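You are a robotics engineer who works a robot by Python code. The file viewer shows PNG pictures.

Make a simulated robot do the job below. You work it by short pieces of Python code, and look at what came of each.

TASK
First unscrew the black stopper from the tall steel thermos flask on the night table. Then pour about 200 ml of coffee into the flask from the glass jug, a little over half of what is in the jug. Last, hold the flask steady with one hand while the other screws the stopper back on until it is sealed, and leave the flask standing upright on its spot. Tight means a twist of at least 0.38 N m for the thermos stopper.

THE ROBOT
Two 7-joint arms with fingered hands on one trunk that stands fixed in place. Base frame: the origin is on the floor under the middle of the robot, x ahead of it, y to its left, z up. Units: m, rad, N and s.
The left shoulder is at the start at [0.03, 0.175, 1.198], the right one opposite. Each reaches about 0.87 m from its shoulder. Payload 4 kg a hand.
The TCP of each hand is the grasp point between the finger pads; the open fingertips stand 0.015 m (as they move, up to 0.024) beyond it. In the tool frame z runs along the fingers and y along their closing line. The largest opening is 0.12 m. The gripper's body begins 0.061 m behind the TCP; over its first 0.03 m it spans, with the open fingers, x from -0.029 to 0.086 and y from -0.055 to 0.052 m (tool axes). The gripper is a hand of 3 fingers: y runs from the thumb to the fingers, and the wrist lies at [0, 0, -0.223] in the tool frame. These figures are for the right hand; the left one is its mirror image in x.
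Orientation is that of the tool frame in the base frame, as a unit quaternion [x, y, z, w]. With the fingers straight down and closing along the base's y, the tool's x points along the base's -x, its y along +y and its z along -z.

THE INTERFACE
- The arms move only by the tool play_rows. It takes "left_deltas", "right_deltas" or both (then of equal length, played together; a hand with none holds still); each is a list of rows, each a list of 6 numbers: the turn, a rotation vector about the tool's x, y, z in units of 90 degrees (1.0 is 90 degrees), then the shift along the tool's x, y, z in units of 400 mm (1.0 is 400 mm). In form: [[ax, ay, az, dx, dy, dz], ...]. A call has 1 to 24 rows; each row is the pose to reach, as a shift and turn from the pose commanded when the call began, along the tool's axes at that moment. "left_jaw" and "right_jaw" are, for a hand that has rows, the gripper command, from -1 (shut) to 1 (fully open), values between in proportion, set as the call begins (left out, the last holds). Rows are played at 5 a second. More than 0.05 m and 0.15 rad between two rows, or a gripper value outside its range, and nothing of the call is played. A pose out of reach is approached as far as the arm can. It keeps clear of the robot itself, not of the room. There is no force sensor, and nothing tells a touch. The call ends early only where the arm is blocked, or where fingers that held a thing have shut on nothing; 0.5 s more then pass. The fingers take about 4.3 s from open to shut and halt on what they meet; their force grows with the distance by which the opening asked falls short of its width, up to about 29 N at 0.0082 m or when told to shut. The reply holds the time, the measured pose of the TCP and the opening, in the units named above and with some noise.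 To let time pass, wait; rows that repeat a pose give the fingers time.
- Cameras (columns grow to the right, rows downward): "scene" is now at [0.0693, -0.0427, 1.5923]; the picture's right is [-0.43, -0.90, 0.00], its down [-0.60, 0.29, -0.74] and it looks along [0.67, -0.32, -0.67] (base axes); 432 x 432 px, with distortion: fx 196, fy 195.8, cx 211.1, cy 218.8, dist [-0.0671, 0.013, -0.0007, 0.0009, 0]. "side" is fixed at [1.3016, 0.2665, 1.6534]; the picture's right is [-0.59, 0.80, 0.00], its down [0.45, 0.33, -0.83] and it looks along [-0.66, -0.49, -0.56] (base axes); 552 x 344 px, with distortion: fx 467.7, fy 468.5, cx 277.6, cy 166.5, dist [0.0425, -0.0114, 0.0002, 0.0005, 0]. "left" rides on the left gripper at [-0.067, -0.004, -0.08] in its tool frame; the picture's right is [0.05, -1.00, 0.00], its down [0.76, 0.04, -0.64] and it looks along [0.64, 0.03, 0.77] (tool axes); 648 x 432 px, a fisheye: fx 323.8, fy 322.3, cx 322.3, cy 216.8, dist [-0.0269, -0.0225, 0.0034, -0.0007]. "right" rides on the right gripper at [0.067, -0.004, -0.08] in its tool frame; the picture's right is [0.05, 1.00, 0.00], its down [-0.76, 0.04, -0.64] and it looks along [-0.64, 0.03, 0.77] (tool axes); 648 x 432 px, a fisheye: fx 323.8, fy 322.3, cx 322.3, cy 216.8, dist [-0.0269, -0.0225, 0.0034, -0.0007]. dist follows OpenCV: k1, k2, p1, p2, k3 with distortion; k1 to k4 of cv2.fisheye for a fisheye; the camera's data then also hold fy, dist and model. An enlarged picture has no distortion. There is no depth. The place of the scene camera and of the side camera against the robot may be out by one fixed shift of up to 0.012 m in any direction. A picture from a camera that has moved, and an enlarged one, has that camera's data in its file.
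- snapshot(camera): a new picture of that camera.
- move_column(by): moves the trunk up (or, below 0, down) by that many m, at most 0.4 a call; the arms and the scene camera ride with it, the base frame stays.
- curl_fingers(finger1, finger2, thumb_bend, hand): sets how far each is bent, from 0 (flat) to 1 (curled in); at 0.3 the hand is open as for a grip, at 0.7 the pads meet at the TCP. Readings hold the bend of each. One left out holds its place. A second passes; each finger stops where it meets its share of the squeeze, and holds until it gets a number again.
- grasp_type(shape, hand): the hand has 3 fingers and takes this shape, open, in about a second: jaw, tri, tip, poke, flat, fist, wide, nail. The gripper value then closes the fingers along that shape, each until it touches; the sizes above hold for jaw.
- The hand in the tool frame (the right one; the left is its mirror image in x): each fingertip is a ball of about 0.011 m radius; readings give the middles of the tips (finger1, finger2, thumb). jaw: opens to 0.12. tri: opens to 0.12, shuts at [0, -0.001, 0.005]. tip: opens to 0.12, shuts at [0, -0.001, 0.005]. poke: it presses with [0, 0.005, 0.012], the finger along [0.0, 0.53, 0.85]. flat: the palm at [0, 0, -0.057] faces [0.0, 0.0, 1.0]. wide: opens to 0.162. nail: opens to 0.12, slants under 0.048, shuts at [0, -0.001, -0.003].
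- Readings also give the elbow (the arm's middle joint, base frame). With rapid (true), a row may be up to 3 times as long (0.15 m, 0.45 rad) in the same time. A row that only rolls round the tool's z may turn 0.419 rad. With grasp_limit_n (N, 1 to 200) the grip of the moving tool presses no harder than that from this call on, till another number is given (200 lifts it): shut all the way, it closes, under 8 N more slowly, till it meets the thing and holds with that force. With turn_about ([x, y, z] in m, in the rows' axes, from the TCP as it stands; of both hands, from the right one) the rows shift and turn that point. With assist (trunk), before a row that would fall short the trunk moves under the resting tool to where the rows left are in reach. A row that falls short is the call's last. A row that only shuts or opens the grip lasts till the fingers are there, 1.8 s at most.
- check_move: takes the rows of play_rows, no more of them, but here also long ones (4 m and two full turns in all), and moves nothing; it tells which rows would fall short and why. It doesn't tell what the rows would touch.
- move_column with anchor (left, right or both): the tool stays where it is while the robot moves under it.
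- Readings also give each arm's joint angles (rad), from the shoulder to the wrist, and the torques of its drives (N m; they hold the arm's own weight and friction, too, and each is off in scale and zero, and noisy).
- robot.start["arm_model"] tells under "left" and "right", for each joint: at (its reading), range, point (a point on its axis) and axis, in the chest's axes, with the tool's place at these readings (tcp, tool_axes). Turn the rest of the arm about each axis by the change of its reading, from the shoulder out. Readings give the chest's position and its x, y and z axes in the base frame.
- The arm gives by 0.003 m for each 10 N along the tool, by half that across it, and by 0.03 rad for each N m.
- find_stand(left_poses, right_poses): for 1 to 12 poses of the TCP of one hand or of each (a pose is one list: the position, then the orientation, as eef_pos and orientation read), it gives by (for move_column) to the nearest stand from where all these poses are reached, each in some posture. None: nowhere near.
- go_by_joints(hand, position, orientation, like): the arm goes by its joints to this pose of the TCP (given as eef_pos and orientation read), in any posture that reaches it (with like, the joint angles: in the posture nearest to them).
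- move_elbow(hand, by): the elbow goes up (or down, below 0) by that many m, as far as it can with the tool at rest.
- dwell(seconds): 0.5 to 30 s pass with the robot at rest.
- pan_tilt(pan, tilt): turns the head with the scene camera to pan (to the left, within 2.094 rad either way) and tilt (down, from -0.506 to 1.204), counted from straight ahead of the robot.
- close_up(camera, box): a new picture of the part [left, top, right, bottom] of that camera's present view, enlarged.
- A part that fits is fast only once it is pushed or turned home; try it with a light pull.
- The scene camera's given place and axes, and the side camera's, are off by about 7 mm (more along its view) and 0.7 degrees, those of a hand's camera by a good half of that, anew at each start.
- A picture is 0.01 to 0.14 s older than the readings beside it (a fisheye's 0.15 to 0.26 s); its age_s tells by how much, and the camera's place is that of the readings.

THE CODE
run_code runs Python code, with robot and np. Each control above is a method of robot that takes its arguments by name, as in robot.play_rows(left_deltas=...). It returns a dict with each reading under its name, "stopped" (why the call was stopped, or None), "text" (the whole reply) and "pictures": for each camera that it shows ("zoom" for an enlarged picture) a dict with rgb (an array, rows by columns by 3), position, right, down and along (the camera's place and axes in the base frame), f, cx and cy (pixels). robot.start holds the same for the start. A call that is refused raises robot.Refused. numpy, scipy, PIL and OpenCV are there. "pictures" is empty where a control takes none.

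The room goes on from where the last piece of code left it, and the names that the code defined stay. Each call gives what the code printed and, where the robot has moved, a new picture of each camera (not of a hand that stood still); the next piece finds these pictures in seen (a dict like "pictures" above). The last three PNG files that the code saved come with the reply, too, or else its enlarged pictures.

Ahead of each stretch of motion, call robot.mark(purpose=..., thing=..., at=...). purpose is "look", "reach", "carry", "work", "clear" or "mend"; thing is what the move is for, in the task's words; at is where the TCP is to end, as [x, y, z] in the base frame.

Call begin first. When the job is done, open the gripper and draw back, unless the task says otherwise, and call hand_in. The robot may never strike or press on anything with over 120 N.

Request:
begin()

```text
The code runs in /workdir/runs/start0.
t: 0.0
left_eef_pos: [0.4458, -0.039, 1.1788]
left_orientation: [0.0, 1.0, 0.0, -0.001]
left_finger_gap: 0.1201
left_shape: jaw
left_bend: [0.3, 0.3, 0.3]
left_fingertips: [[-0.0152, 0.0711, 0.0049], [0.015, 0.0711, 0.0052], [0.0, -0.0719, 0.0028]]
left_joint angles: [-0.787, 0.62, -0.307, 1.539, -0.136, 1.185, 2.152]
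left_joint torques: [-4.72, -11.44, 1.0, -4.22, 0.08, 0.1, 0.11]
left_elbow: [0.1938, 0.1205, 1.4835]
right_eef_pos: [0.2925, -0.3992, 1.1898]
right_orientation: [0.0, 1.0, 0.0, 0.0]
right_finger_gap: 0.1201
right_shape: jaw
right_bend: [0.3, 0.3, 0.3]
right_fingertips: [[0.0151, 0.0691, 0.0054], [-0.0149, 0.0694, 0.005], [0.0001, -0.0713, 0.0026]]
right_joint angles: [0.457, -0.129, -0.023, 1.997, -0.346, 1.131, -1.925]
right_joint torques: [-1.1, -9.77, 3.46, -7.06, -0.12, -0.06, -0.08]
right_elbow: [0.022, -0.29, 1.5132]
trunk travel left (down, up): [-0.259, 0.281]
chest position: [0.0002, -0.0004, 1.1975]
chest axes: [[1.0, 0.0004, -0.0003], [-0.0004, 1.0, 0.0], [0.0003, 0.0, 1.0]]
head pan, tilt: [-0.447, 0.733]
at 0 s; pictures: scene, right, left, side
```

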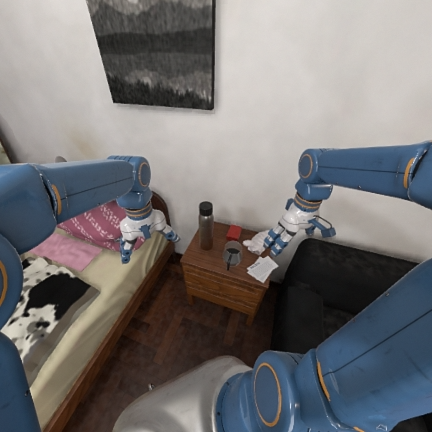

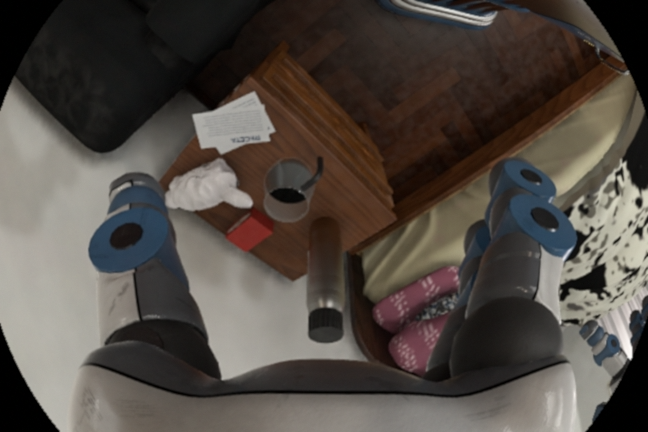

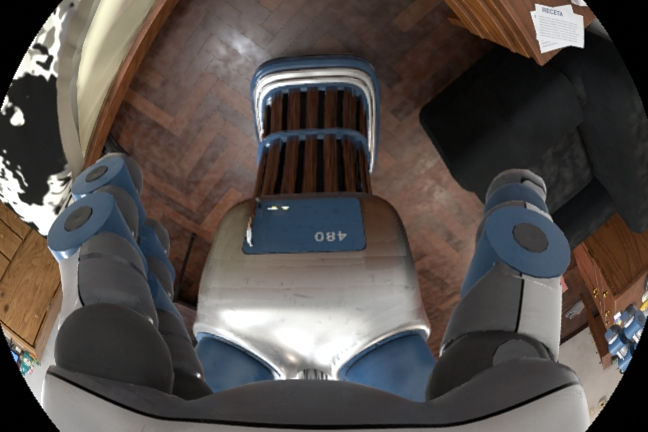

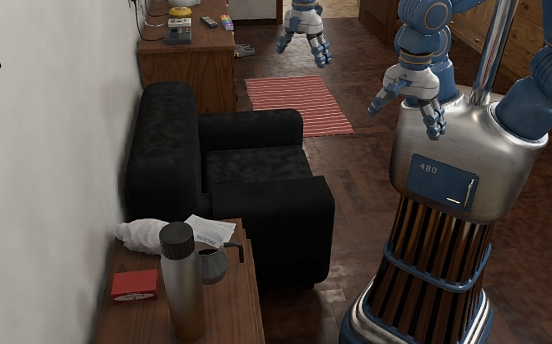

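```python
import json
from PIL import Image
s=robot.start
print(s.keys())
for k,v in s['pictures'].items():
    print(k,{a:(b if a!='rgb' else b.shape) for a,b in v.items()})
print(json.dumps(s['arm_model'],default=lambda x: np.asarray(x).tolist()))
z1=robot.close_up(camera='scene',box=[180,195,288,303])
z2=robot.close_up(camera='side',box=[130,205,270,344])
z3=robot.close_up(camera='right',box=[230,140,370,350])
for i,z in enumerate([z1,z2,z3]):
    p=z['pictures']['zoom']
    print({a:(b if a!='rgb' else b.shape) for a,b in p.items()})
```

```text
dict_keys(['stopped', 'text', 't', 'left_eef_pos', 'left_orientation', 'left_finger_gap', 'left_shape', 'left_bend', 'left_fingertips', 'left_joint angles', 'left_joint torques', 'left_elbow', 'right_eef_pos', 'right_orientation', 'right_finger_gap', 'right_shape', 'right_bend', 'right_fingertips', 'right_joint angles', 'right_joint torques', 'right_elbow', 'trunk travel left (down, up)', 'chest position', 'chest axes', 'head pan, tilt', 'pictures', 'arm_model'])
scene {'position': array([ 0.0693, -0.0427,  1.5923]), 'right': array([-4.324e-01, -9.017e-01,  1.000e-04]), 'down': array([-0.6037,  0.2894, -0.7429]), 'along': array([ 0.6698, -0.3212, -0.6694]), 'f': 196.0, 'cx': 211.1, 'cy': 218.8, 'fy': 195.8, 'dist': array([-0.0671,  0.013 , -0.0007,  0.0009,  0.    ]), 'model': 'radial', 'age_s': 0.029, 'rgb': (432, 432, 3)}
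right {'position': array([ 0.2269, -0.4066,  1.2686]), 'right': array([-0.0559,  0.9985,  0.0011]), 'down': array([0.7646, 0.0421, 0.643 ]), 'along': array([ 0.642 ,  0.0369, -0.7658]), 'f': 323.8, 'cx': 322.3, 'cy': 216.8, 'fy': 322.3, 'dist': array([-0.0269, -0.0225,  0.0034, -0.0007]), 'model': 'fisheye', 'age_s': 0.201, 'rgb': (432, 648, 3)}
left {'position': array([ 0.5127, -0.0421,  1.2585]), 'right': array([-5.350e-02, -9.986e-01,  1.000e-04]), 'down': array([-0.7636,  0.041 ,  0.6444]), 'along': array([-0.6435,  0.0344, -0.7647]), 'f': 323.8, 'cx': 322.3, 'cy': 216.8, 'fy': 322.3, 'dist': array([-0.0269, -0.0225,  0.0034, -0.0007]), 'model': 'fisheye', 'age_s': 0.208, 'rgb': (432, 648, 3)}
side {'position': array([1.3016, 0.2665, 1.6534]), 'right': array([-0.5945,  0.8041,  0.    ]), 'down': array([ 0.4524,  0.3344, -0.8267]), 'along': array([-0.6648, -0.4915, -0.5626]), 'f': 467.7, 'cx': 277.6, 'cy': 166.5, 'fy': 468.5, 'dist': array([ 0.0425, -0.0114,  0.0002,  0.0005,  0.    ]), 'model': 'radial', 'age_s': 0.095, 'rgb': (344, 552, 3)}
{"left": {"at": [-0.78784, 0.61994, -0.30753, 1.5399, -0.13561, 1.18421, 2.15286], "range": [[-2.25147, 2.25147], [-1.46608, 2.05949], [-2.56563, 2.56563], [0.03491, 2.56563], [-2.86234, 2.86234], [-2.00713, 2.00713], [-3.00197, 3.00197]], "point": [[0.0297, 0.1202, -0.1501], [0.0297, 0.175, 0.0002], [0.0706, 0.1643, 0.0906], [0.1934, 0.121, 0.2871], [0.2834, 0.0676, 0.2831], [0.4451, -0.0387, 0.2045], [0.4451, -0.0387, 0.1345]], "axis": [[-0.0003, 0.3429, 0.9394], [0.7089, 0.6626, -0.2417], [-0.4096, 0.1078, -0.9059], [0.5018, 0.8559, -0.1251], [-0.7741, 0.5089, 0.3766], [0.5494, 0.8356, 0.0001], [-0.0004, 0.0002, 1.0]], "slides": [false, false, false, false, false, false, false], "tcp": [0.4452, -0.0387, -0.0181], "tool_axes":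 [[-1.0, -0.0004, -0.0004], [-0.0004, 1.0, -0.0002], [0.0004, -0.0002, -1.0]]}, "right": {"at": [0.45728, -0.12985, -0.02199, 1.99735, -0.34592, 1.13115, -1.92492], "range": [[-2.25147, 2.25147], [-1.46608, 2.05949], [-2.56563, 2.56563], [0.03491, 2.56563], [-2.86234, 2.86234], [-2.00713, 2.00713], [-3.00197, 3.00197]], "point": [[0.0297, -0.1201, -0.1501], [0.0297, -0.175, 0.0002], [0.018, -0.2035, 0.0952], [0.0226, -0.2873, 0.3155], [0.1153, -0.3345, 0.3043], [0.2927, -0.4, 0.2154], [0.2927, -0.4, 0.1454]], "axis": [[0.0003, 0.3429, -0.9394], [0.4415, 0.8428, 0.3078], [-0.1165, -0.2862, 0.9511], [0.461, 0.8326, 0.3071], [0.8491, -0.3133, -0.4254], [0.3462, 0.9381, 0.0002], [0.0004, 0.0001, -1.0]], "slides": [false, false, false, false, false, false, false], "tcp": [0.2928, -0.3999, -0.0071], "tool_axes": [[-1.0, -0.0005, -0.0004], [-0.0005, 1.0, 0.0001], [0.0004, 0.0001, -1.0]]}}
{'position': array([ 0.0693, -0.0427,  1.5923]), 'right': array([-4.324e-01, -9.017e-01,  1.000e-04]), 'down': array([-0.6037,  0.2894, -0.7429]), 'along': array([ 0.6698, -0.3212, -0.6694]), 'f': 768.0, 'cx': 123.9, 'cy': 94.0, 'age_s': 0.029, 'rgb': (432, 432, 3)}
{'position': array([1.3016, 0.2665, 1.6534]), 'right': array([-0.5945,  0.8041,  0.    ]), 'down': array([ 0.4524,  0.3344, -0.8267]), 'along': array([-0.6648, -0.4915, -0.5626]), 'f': 1175.9, 'cx': 470.3, 'cy': -96.3, 'age_s': 0.095, 'rgb': (347, 552, 3)}
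{'position': array([ 0.2269, -0.4066,  1.2686]), 'right': array([-0.0559,  0.9985,  0.0011]), 'down': array([0.7646, 0.0421, 0.643 ]), 'along': array([ 0.642 ,  0.0369, -0.7658]), 'f': 916.2, 'cx': 395.5, 'cy': 229.9, 'age_s': 0.201, 'rgb': (648, 648, 3)}
at 0 s; pictures: 002_zoom.png, 003_zoom.png, 004_zoom.png
```

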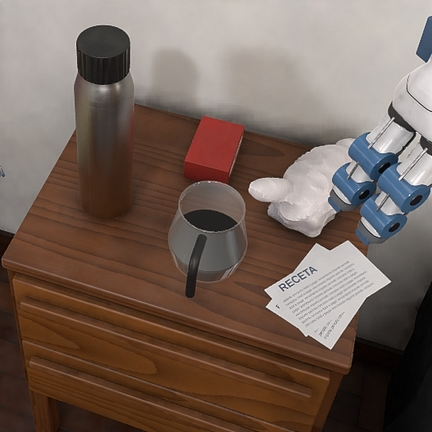

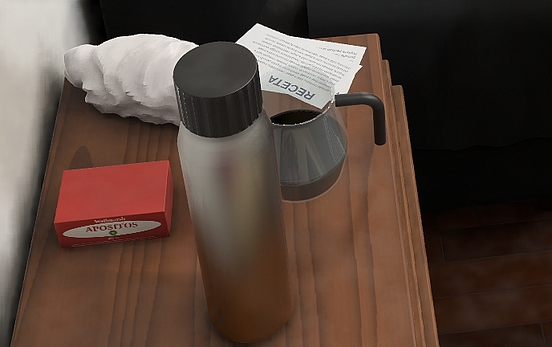

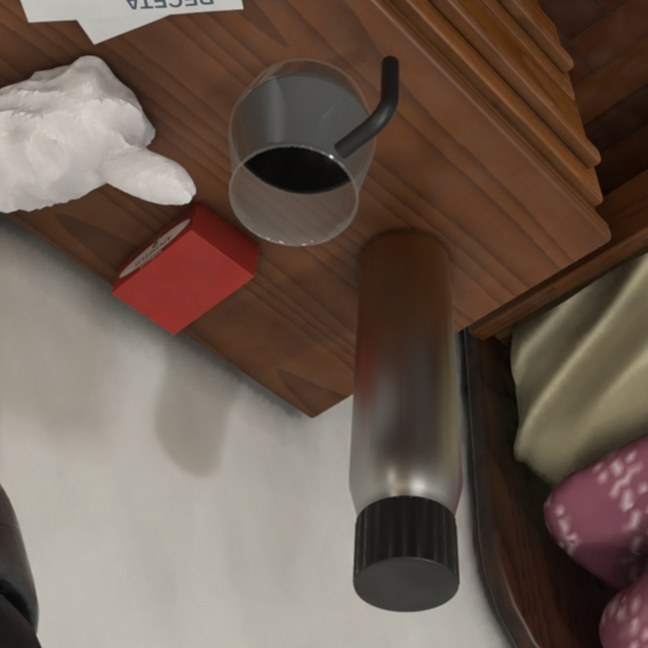

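```python
import cv2, os
from scipy.spatial.transform import Rotation as Rot
np.set_printoptions(precision=4,suppress=True,linewidth=160)
Z={'s0':z1['pictures']['zoom'],'d0':z2['pictures']['zoom'],'r0':z3['pictures']['zoom']}
def zoom(name,cam,box):
    Z[name]=robot.close_up(camera=cam,box=box)['pictures']['zoom']; return Z[name]
def ray(p,u,v):
    m=p.get('model')
    fx=p['f'];fy=p.get('fy',fx)
    K=np.array([[fx,0,p['cx']],[0,fy,p['cy']],[0,0,1]])
    pt=np.array([[[u,v]]],float)
    if m=='fisheye': x,y=cv2.fisheye.undistortPoints(pt,K,np.array(p['dist'])).ravel()
    elif m=='radial': x,y=cv2.undistortPoints(pt,K,np.array(p['dist'])).ravel()
    else: x,y=(u-p['cx'])/fx,(v-p['cy'])/fy
    d=x*np.array(p['right'])+y*np.array(p['down'])+np.array(p['along'])
    return np.array(p['position']),d/np.linalg.norm(d)
def proj(p,P):
    P=np.atleast_2d(P).astype(float)-np.array(p['position'])
    C=np.stack([P@p['right'],P@p['down'],P@p['along']],1)
    fx=p['f'];fy=p.get('fy',fx);m=p.get('model')
    K=np.array([[fx,0,p['cx']],[0,fy,p['cy']],[0,0,1]])
    if m=='fisheye': return cv2.fisheye.projectPoints(C[None],np.zeros(3),np.zeros(3),K,np.array(p['dist']))[0].reshape(-1,2)
    if m=='radial': return cv2.projectPoints(C,np.zeros(3),np.zeros(3),K,np.array(p['dist']))[0].reshape(-1,2)
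    return np.stack([fx*C[:,0]/C[:,2]+p['cx'],fy*C[:,1]/C[:,2]+p['cy']],1)
def tri(obs):
    A=np.zeros((3,3));b=np.zeros(3);rs=[]
    for p,u,v in obs:
        o,d=ray(p,u,v);M=np.eye(3)-np.outer(d,d);A+=M;b+=M@o;rs.append((o,M))
    X=np.linalg.solve(A,b)
    return X,[round(float(np.linalg.norm(M@(X-o))),4) for o,M in rs]
def onz(p,u,v,z):
    o,d=ray(p,u,v);return o+d*(z-o[2])/d[2]
def show(p,name,scale=2,pts=None,grid=True,crop=None,gain=1.0):
    im=p['rgb']
    if gain!=1: im=(255*(im/255.)**(1/gain)).astype(np.uint8)
    im=cv2.resize(im,None,fx=scale,fy=scale,interpolation=cv2.INTER_CUBIC)
    if grid:
        for u in range(0,p['rgb'].shape[1],50):
            cv2.line(im,(int((u+.5)*scale),0),(int((u+.5)*scale),8),(255,255,0),1);cv2.putText(im,str(u),(int(u*scale)+2,20),0,0.4,(255,255,0),1)
        for v in range(0,p['rgb'].shape[0],50):
            cv2.line(im,(0,int((v+.5)*scale)),(8,int((v+.5)*scale)),(255,255,0),1);cv2.putText(im,str(v),(10,int(v*scale)+4),0,0.4,(255,255,0),1)
    if pts is not None:
        for u,v in proj(p,pts):
            if abs(u)<5000 and abs(v)<5000: cv2.circle(im,(int(round((u+.5)*scale-.5)),int(round((v+.5)*scale-.5))),1,(0,255,0),-1)
    if crop is not None:
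        im=im[int(crop[1]*scale):int(crop[3]*scale),int(crop[0]*scale):int(crop[2]*scale)]
    Image.fromarray(im).save(name+'.png')
zoom('s1','scene',[212,236,252,276])
zoom('d1','side',[190,235,250,295])
zoom('r1','right',[255,148,335,228])
show(Z['s1'],'a',2,gain=1.4);show(Z['d1'],'b',2,gain=1.4);show(Z['r1'],'c',1.5,gain=1.4)
print(tri([(Z['s0'],103,40),(Z['d0'],216,69),(Z['r0'],406,583)]))
for k in ['s1','d1','r1']: print(Z[k]['f'],Z[k]['rgb'].shape)
```

```text
(array([ 0.8137, -0.3692,  0.9514]), [0.0049, 0.0028, 0.0071])
2085.4 (432, 432, 3)
2716.8 (347, 552, 3)
2417.3 (648, 648, 3)
at 0 s; pictures: a.png, b.png, c.png
```

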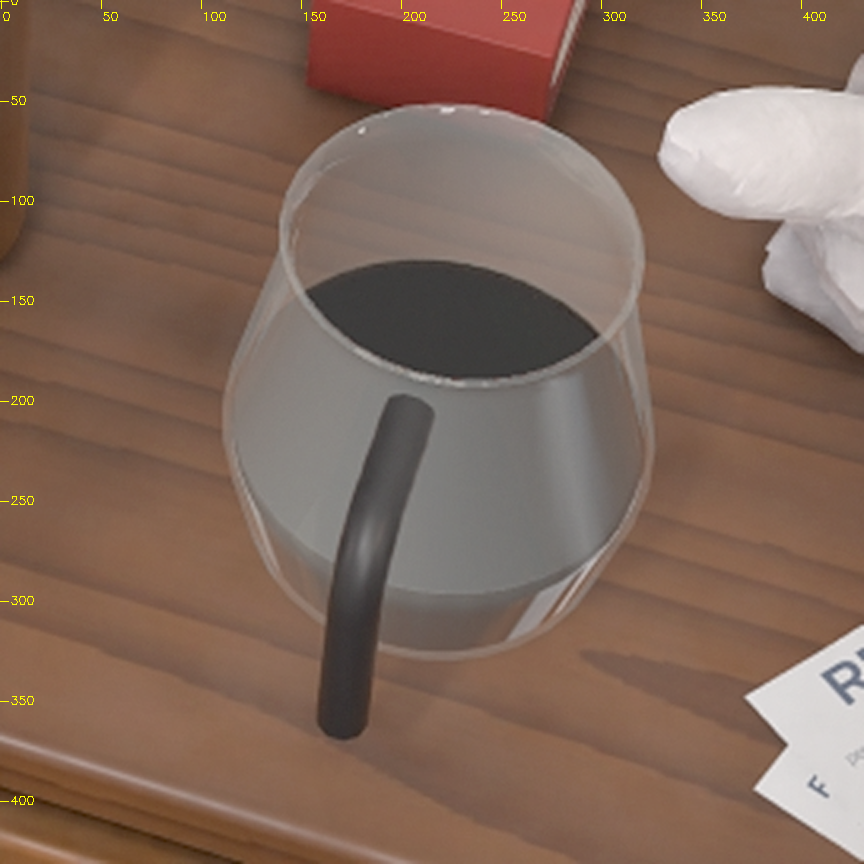

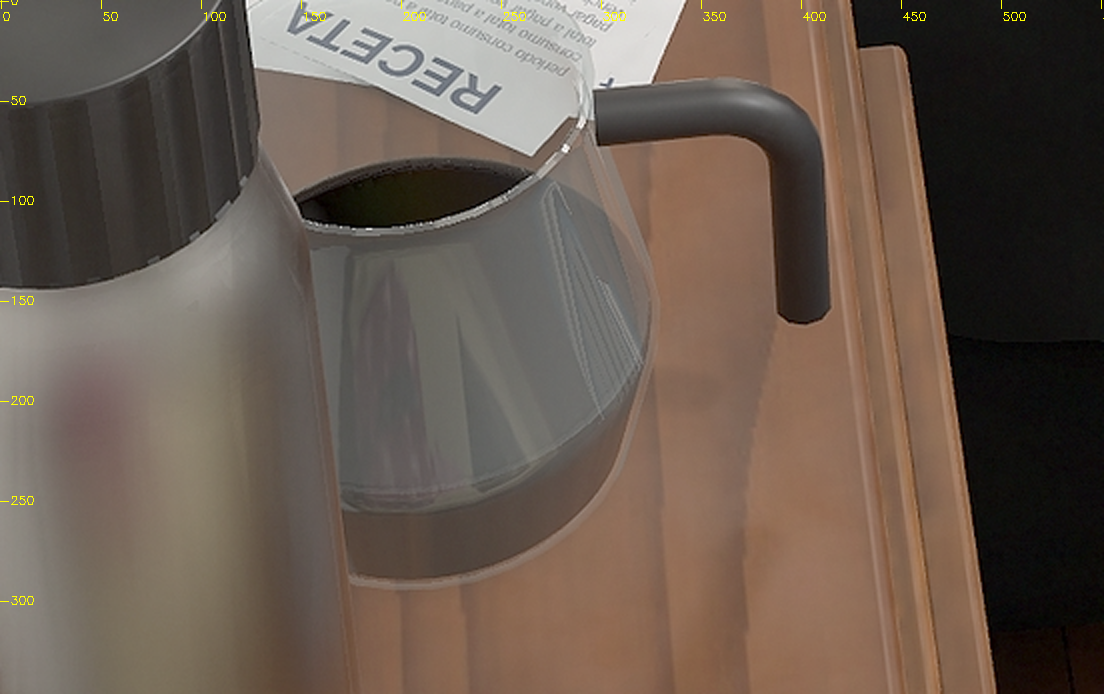

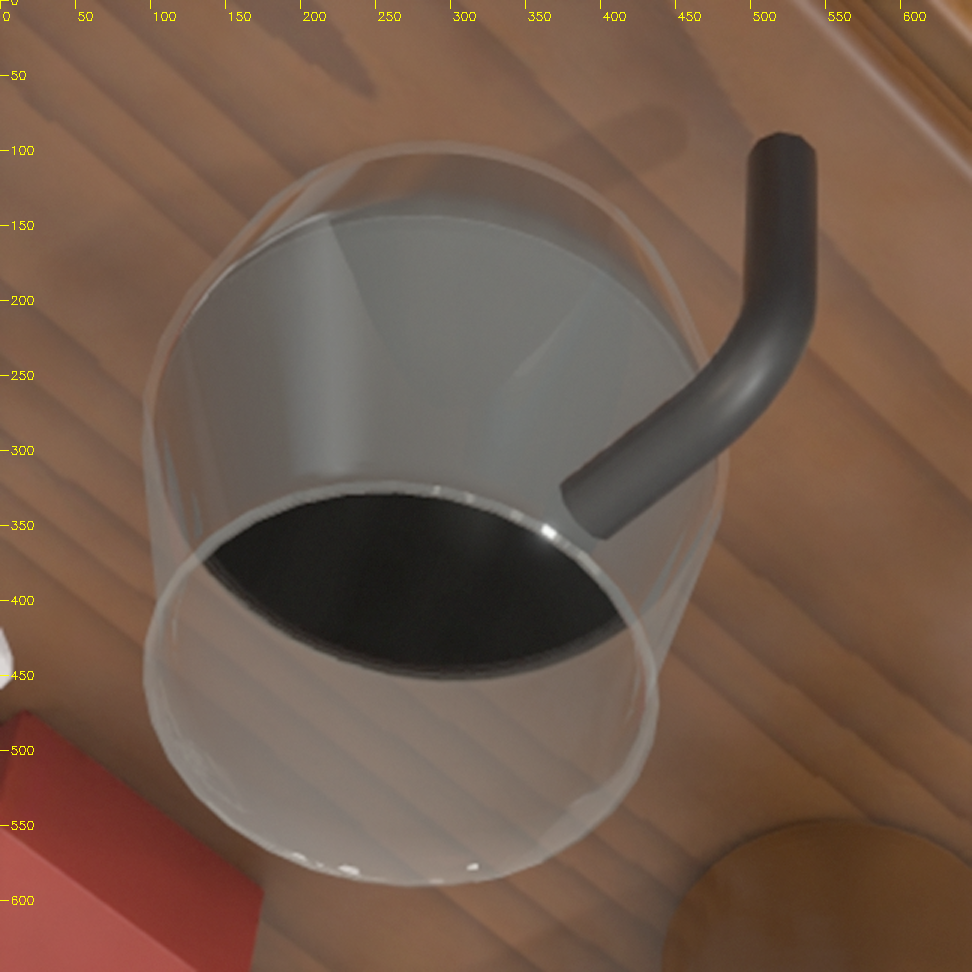

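```python
zoom('r2','right',[150,30,410,290])
zoom('d2','side',[95,195,275,344])
zoom('l2','left',[440,0,600,100])
show(Z['s0'],'a',3,gain=1.4);show(Z['d2'],'b',2.5,gain=1.4);show(Z['r2'],'c',2,gain=1.4)
```

```text
at 0 s; pictures: a.png, b.png, c.png
```

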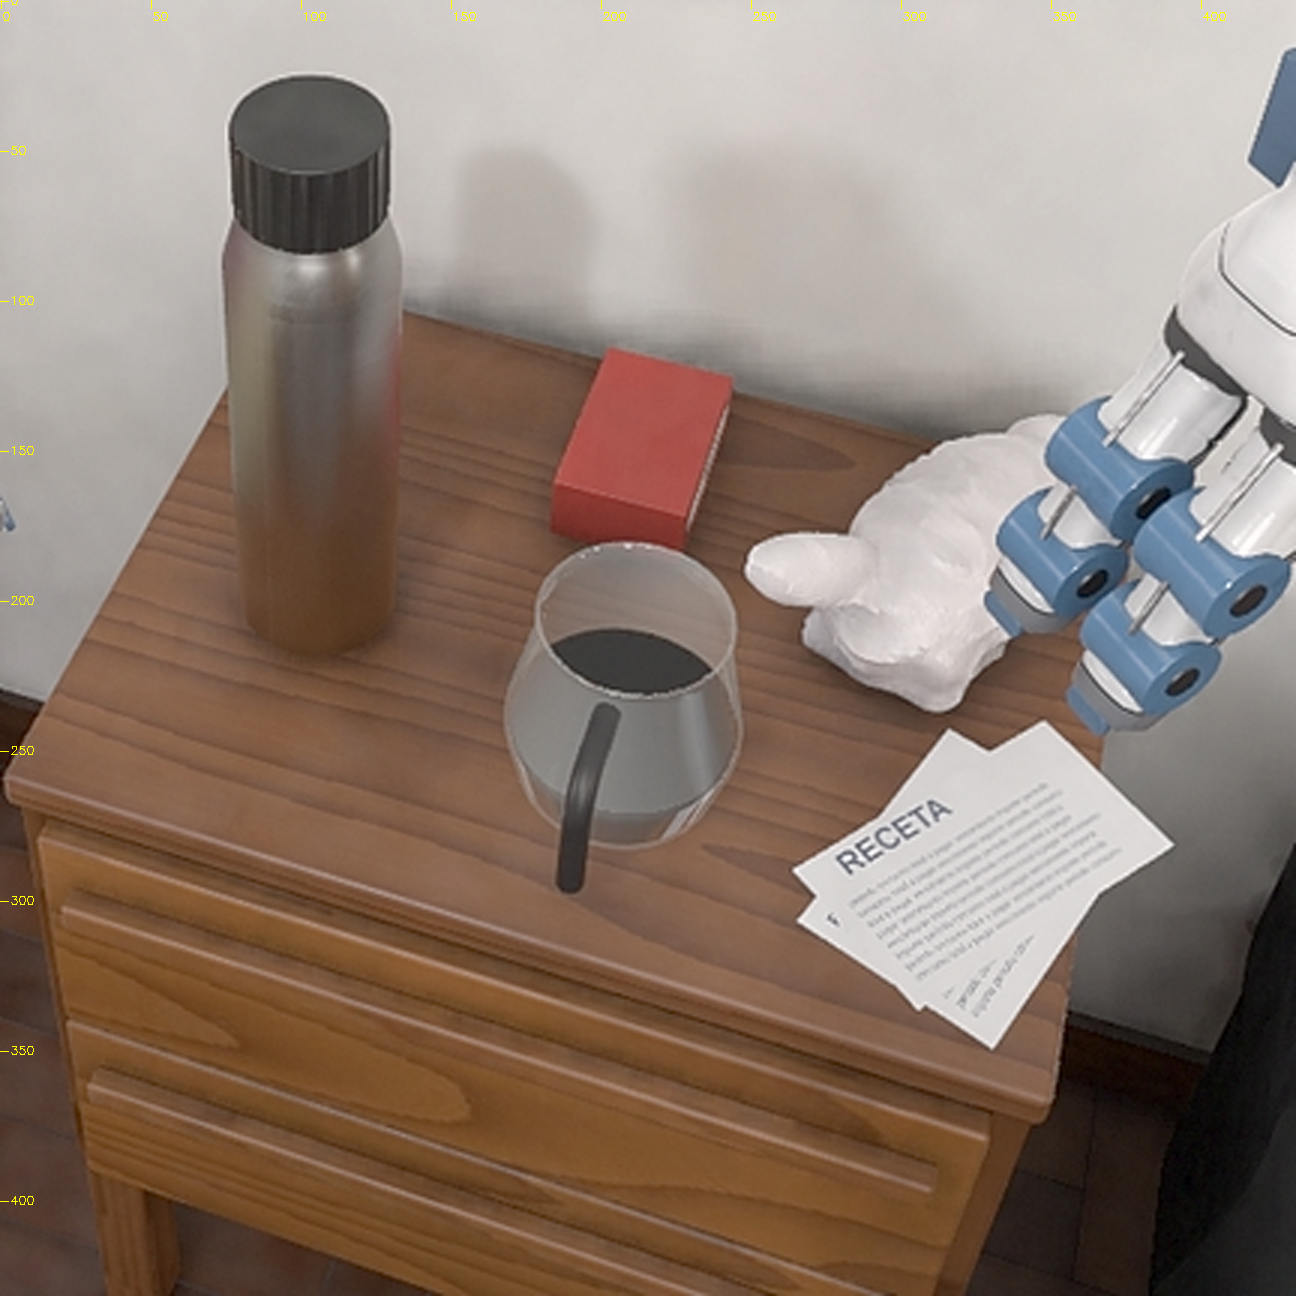

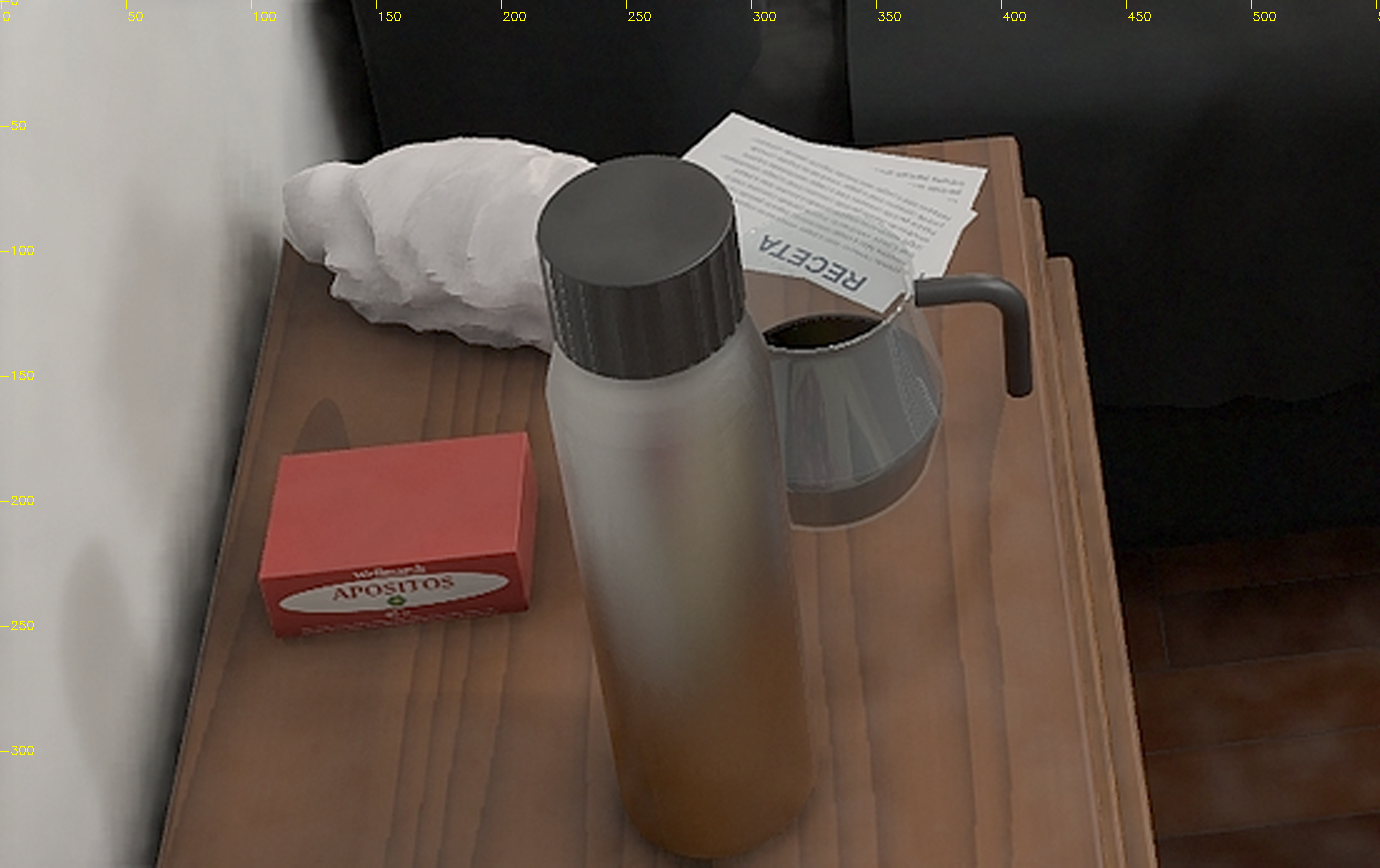

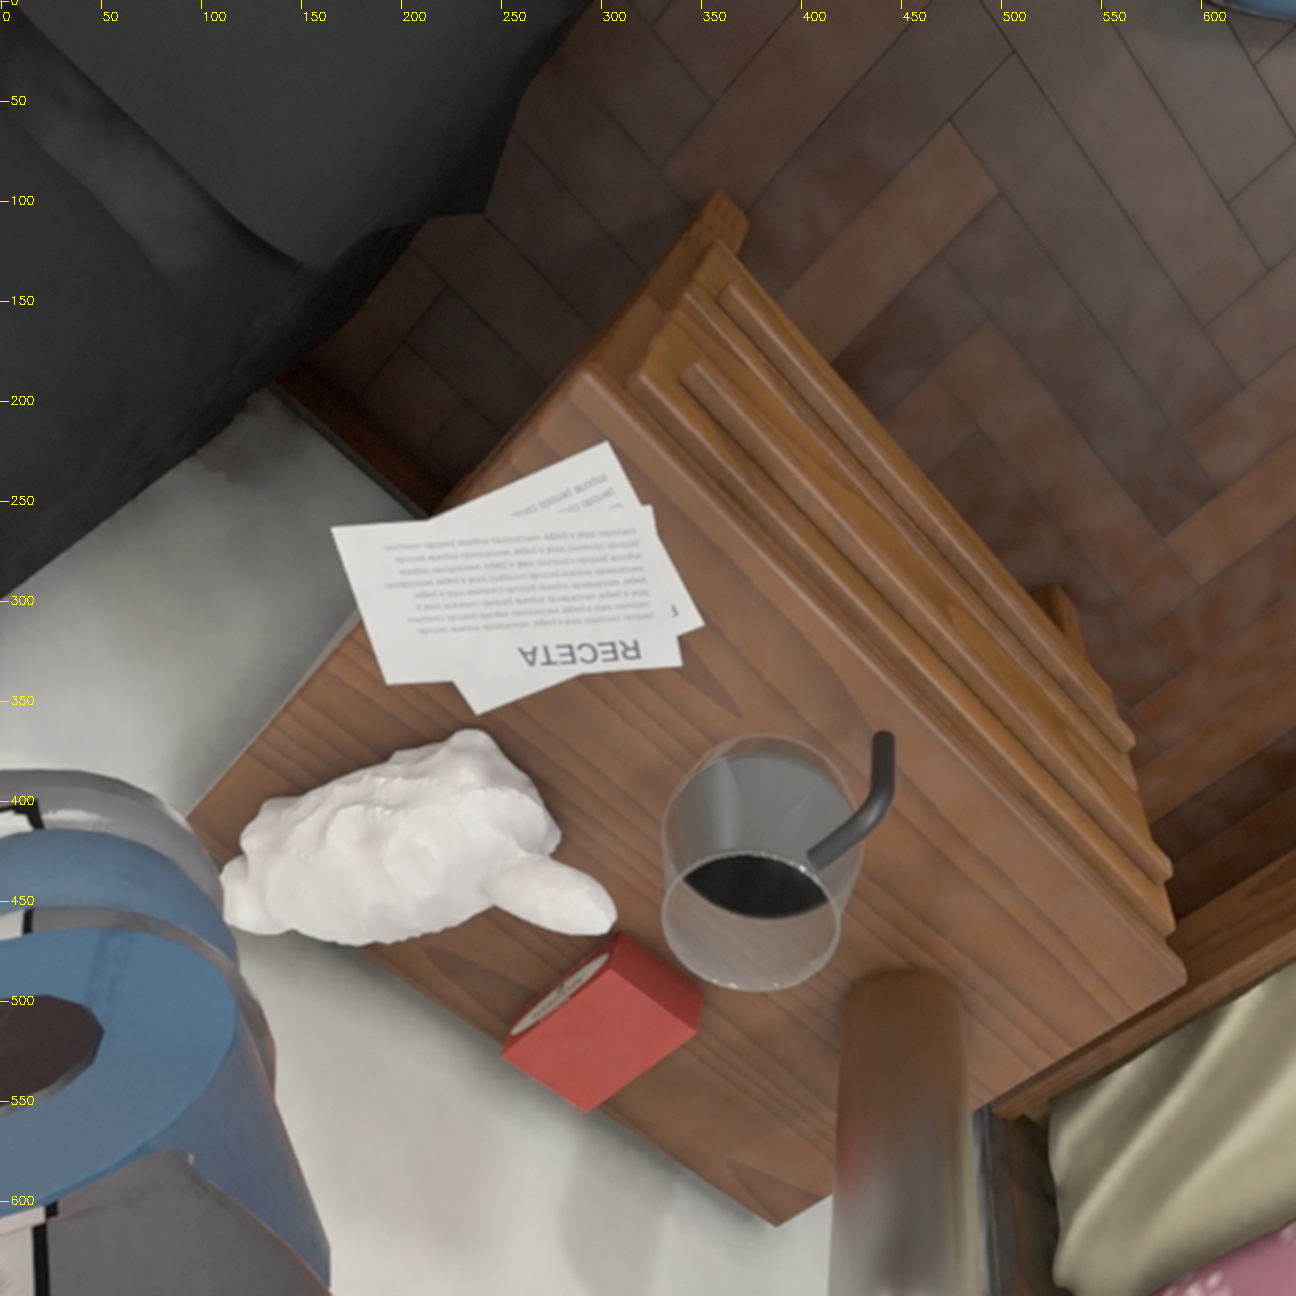

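```python
show(Z['l2'],'a',2,gain=1.4)
zoom('d3','side',[255,0,465,150]); show(Z['d3'],'b',2.5,gain=1.4)
zoom('s3','scene',[100,170,340,290]); show(Z['s3'],'c',3,gain=1.4)
```

```text
at 0 s; pictures: a.png, b.png, c.png
```

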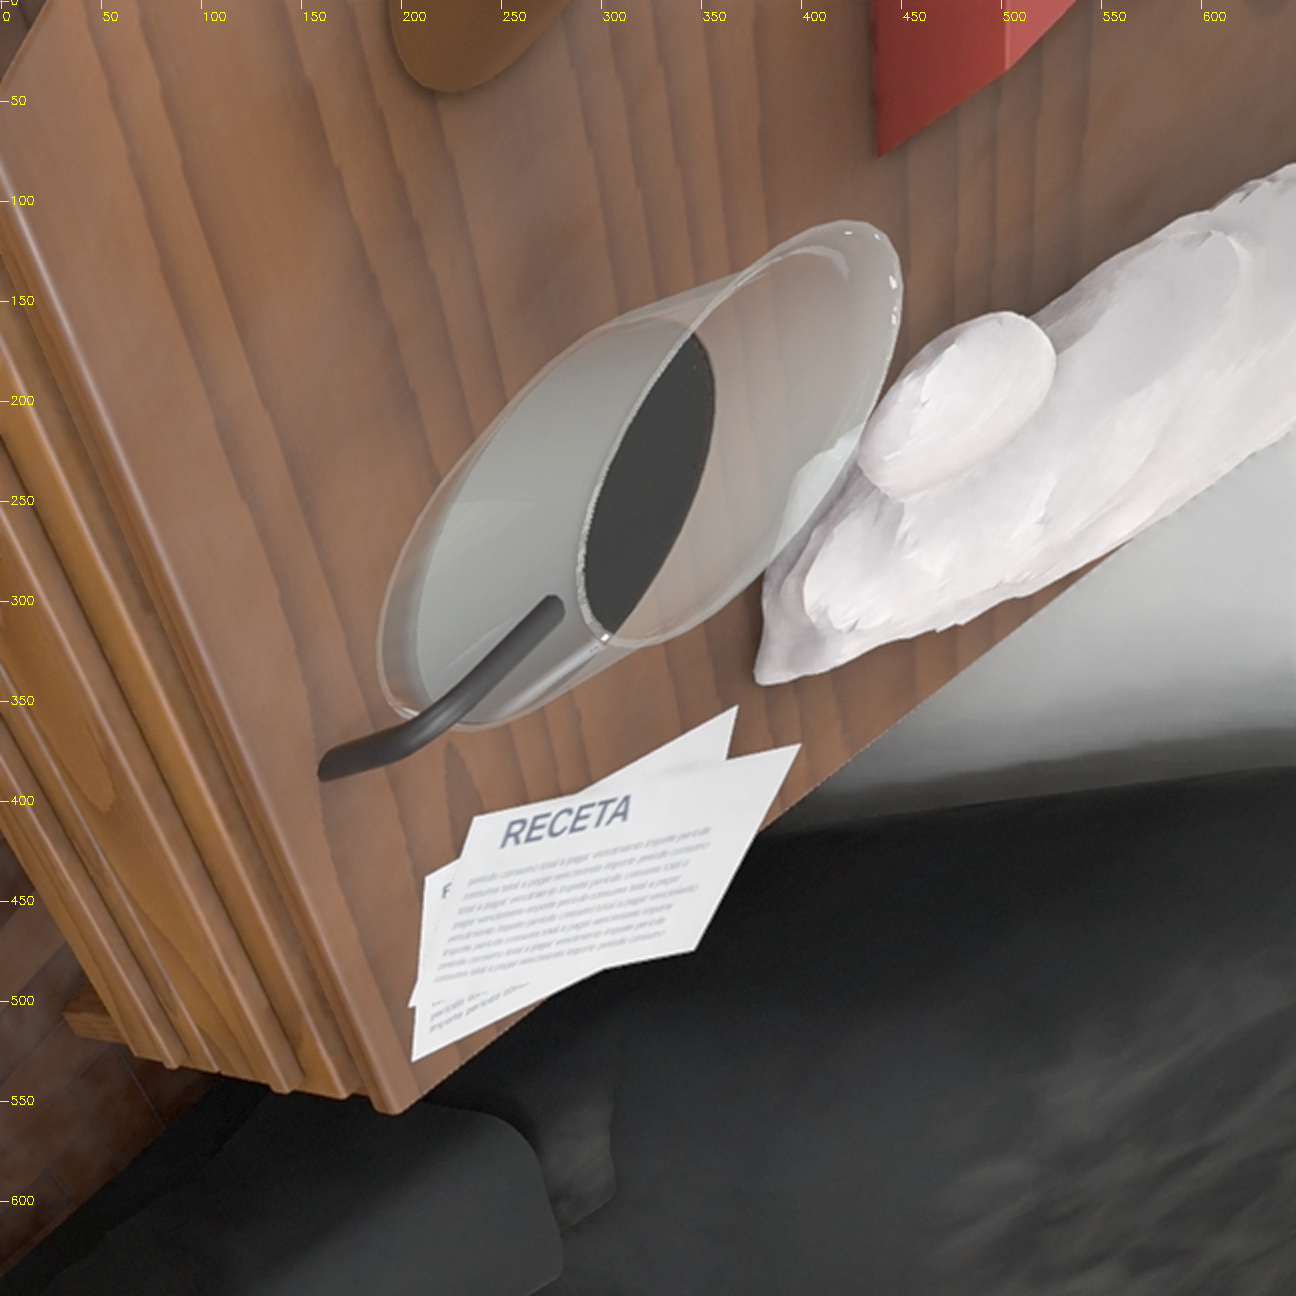

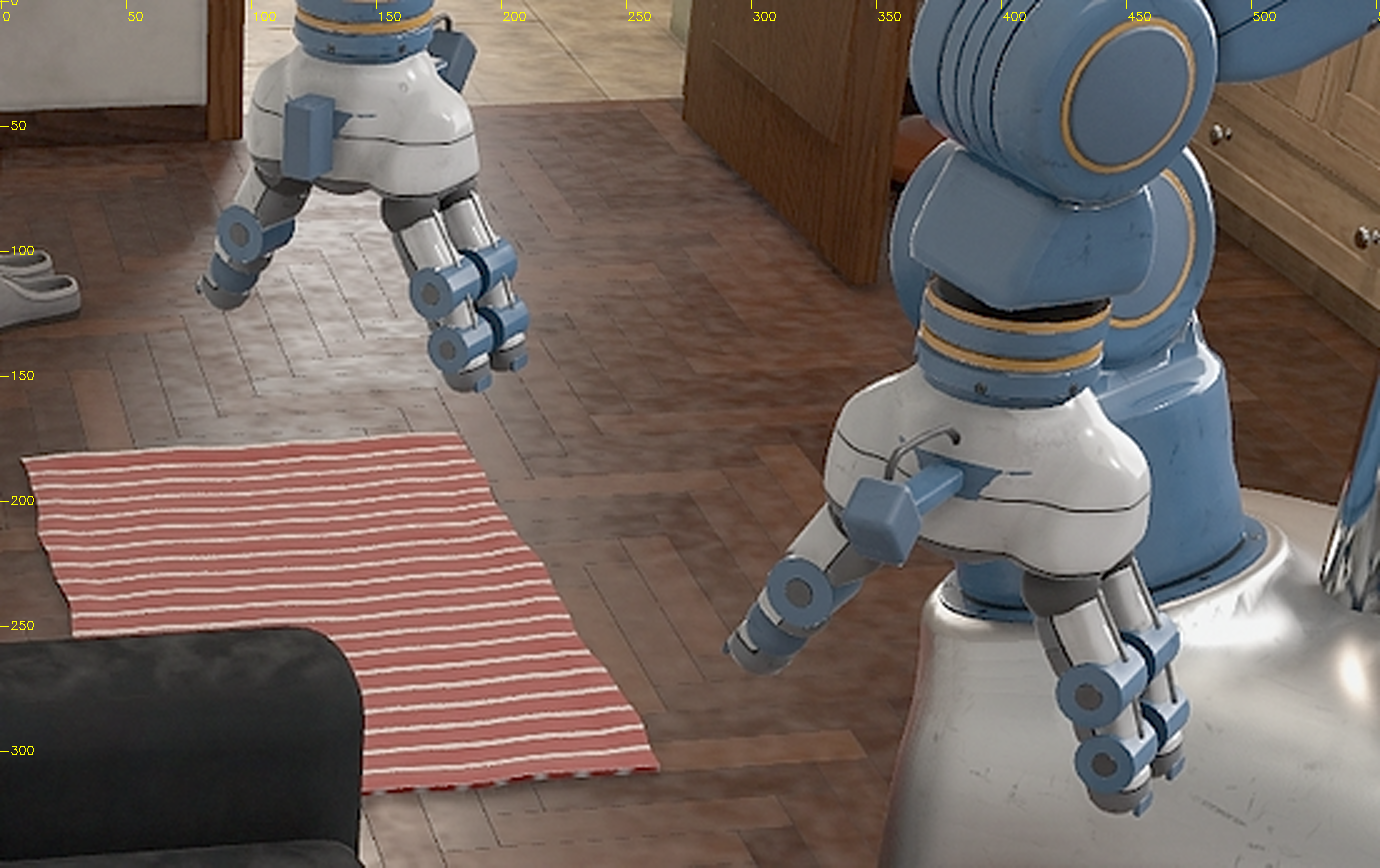

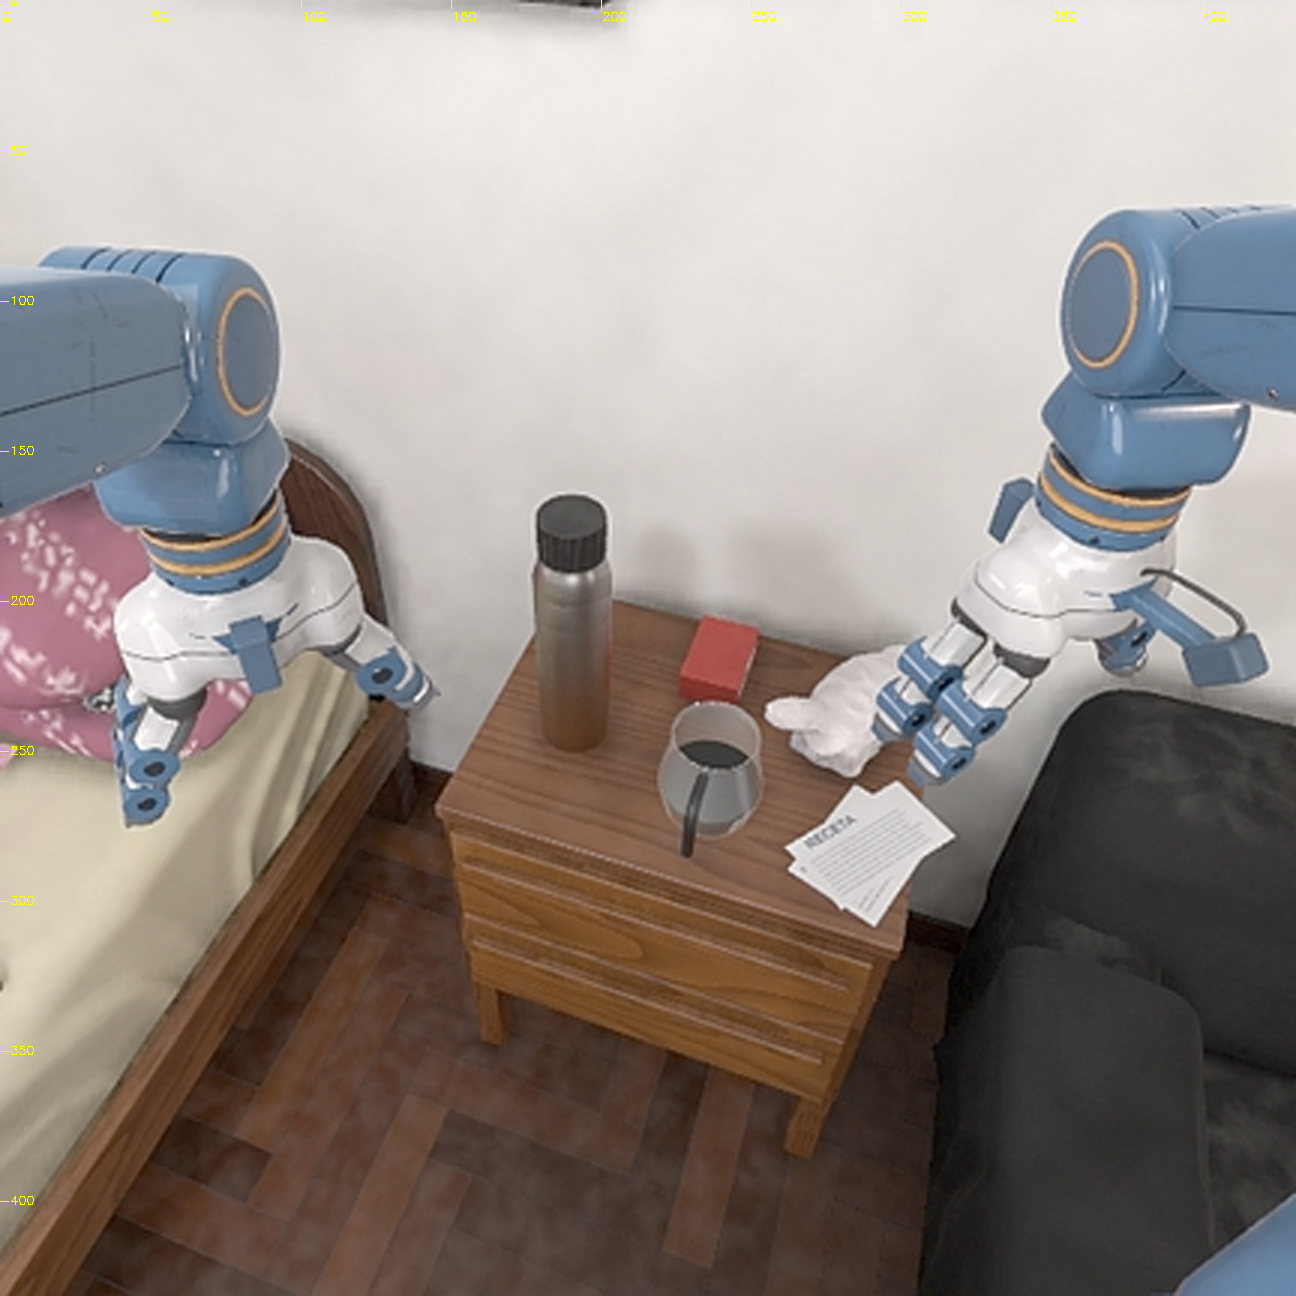

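```python
from scipy.optimize import least_squares
def un(U,V,s): return ((U+.5)/s-.5,(V+.5)/s-.5)
OBS=[]
def add(img,cam,s,d):
    for k,(U,V) in d.items(): OBS.append((img,cam,k,*un(U,V,s)))
add('s0','scene',3,dict(A=(793,870),B=(1045,720),C=(1174,845),D=(919,1011),E=(796,920),F=(949,729),G=(992,1049),bl=(609,348),br=(732,378),fr=(685,514),fl=(553,483),fl0=(551,528),top=(310,124)))
add('d2','side',2.5,dict(A=(883,313),C=(733,112),G=(987,169),D=(977,213),bl=(259,577),br=(281,456),fr=(527,432),fl=(516,552),fl0=(528,610),top=(636,220)))
add('r2','right',2,dict(A=(682,666),B=(386,684),C=(331,527),D=(652,505),E=(705,624),F=(477,714),G=(608,441),bl=(587,1112),br=(501,1054),fr=(609,967),fl=(697,1031),fr0=(620,930)))
add('l2','left',2,dict(A=(473,816),B=(801,743),C=(695,950),D=(409,1006),E=(426,877),F=(738,705),G=(412,1062),fr0=(879,157),fr=(1007,70)))
add('r0','right',1,dict(top=(406,584)))
CAMS=['scene','side','right','left']
def corr(p,c):
    # c: rot(3), shift(3) in camera axes
    q=dict(p);M=np.stack([p['right'],p['down'],p['along']],1)
    M2=M@Rot.from_rotvec(c[:3]).as_matrix()
    q['right'],q['down'],q['along']=M2.T;q['position']=np.array(p['position'])+M@c[3:];return q
def BA(known={},flat='ABCDEFG'):
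    names=sorted({o[2] for o in OBS})
    X0=np.array([known[n] if n in known else tri([(Z[o[0]],o[3],o[4]) for o in OBS if o[2]==n])[0] for n in names])
    sig={'scene':(0.008,0.007),'side':(0.008,0.007),'right':(0.0045,0.0028),'left':(0.0045,0.0028)}
    def res(x):
        C=x[:24].reshape(4,6);X=x[24:].reshape(-1,3);r=[]
        for img,cam,k,u,v in OBS:
            r+=list((proj(corr(Z[img],C[CAMS.index(cam)]),X[names.index(k)])[0]-[u,v])/0.6)
        for i,c in enumerate(CAMS): r+=list(C[i,:3]/sig[c][0])+list(C[i,3:]/sig[c][1])
        zs=np.array([X[names.index(n),2] for n in list(flat)+['fl0','fr0']]);r+=list((zs-zs.mean())/0.001)
        for n in known: r+=list((X[names.index(n)]-known[n])/0.0015)
        return np.array(r)
    sol=least_squares(res,np.r_[np.zeros(24),X0.ravel()])
    cov=np.linalg.inv(sol.jac.T@sol.jac);sd=np.sqrt(np.diag(cov))
    return dict(zip(CAMS,sol.x[:24].reshape(4,6))),dict(zip(names,sol.x[24:].reshape(-1,3))),dict(zip(names,sd[24:].reshape(-1,3))),sol
CC,PT,SD,sol=BA()
print(CC);[print(k,PT[k],SD[k]) for k in PT];print(np.abs(sol.fun).max(),np.sqrt(np.mean(sol.fun**2)))
zt=np.mean([PT[k][2] for k in 'ABCDEFG'])
r2=corr(Z['r2'],CC['right'])
for U,V in [(590,368),(1186,978),(777,1226),(186,818)]: print(onz(r2,*un(U,V,2),zt))
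```

```text
{'scene': array([-0.0035, -0.0004, -0.0046, -0.0012,  0.0018, -0.0036]), 'side': array([-0.0028,  0.0037, -0.0099, -0.0039,  0.0026,  0.0031]), 'right': array([-0.0038, -0.0031,  0.0008,  0.0006,  0.0008, -0.0019]), 'left': array([-0.0005,  0.0021, -0.003 ,  0.0004, -0.0016,  0.0006])}
A [ 0.5596 -0.5064  0.6178] [0.0028 0.0034 0.0051]
B [ 0.5802 -0.6758  0.6176] [0.003  0.0043 0.0053]
C [ 0.4905 -0.6863  0.618 ] [0.0028 0.0043 0.0053]
D [ 0.4699 -0.5177  0.6177] [0.0027 0.0034 0.0052]
E [ 0.5343 -0.4927  0.618 ] [0.0027 0.0033 0.0052]
F [ 0.5969 -0.6272  0.6178] [0.003  0.004  0.0052]
G [ 0.4387 -0.5371  0.6178] [0.0026 0.0035 0.0052]
bl [ 0.8864 -0.5862  0.6586] [0.0038 0.004  0.0049]
br [ 0.8338 -0.6388  0.6579] [0.0036 0.0041 0.005 ]
fl [ 0.8055 -0.5051  0.6575] [0.0034 0.0035 0.0048]
fl0 [ 0.8059 -0.5053  0.6181] [0.0035 0.0036 0.0051]
fr [ 0.7527 -0.5582  0.6585] [0.0033 0.0037 0.0048]
fr0 [ 0.7529 -0.5579  0.6181] [0.0035 0.0038 0.0052]
top [ 0.8166 -0.3675  0.9476] [0.0034 0.0027 0.0032]
1.4297111561015186 0.43031372079896
[ 0.4049 -0.5428  0.6178]
[ 0.7748 -0.1749  0.6178]
[ 1.0591 -0.4557  0.6178]
[ 0.6792 -0.8181  0.6178]
at 0 s; pictures: none, as the robot has not moved
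```

```python
zoom('r3','right',[295,285,355,345]); show(Z['r3'],'a',1.5,gain=1.8)
zoom('d4','side',[150,215,210,275]); show(Z['d4'],'b',2,gain=1.8)
zoom('s4','scene',[180,198,234,252]); show(Z['s4'],'c',2.5,gain=1.6)
```

```text
at 0 s; pictures: a.png, b.png, c.png
```

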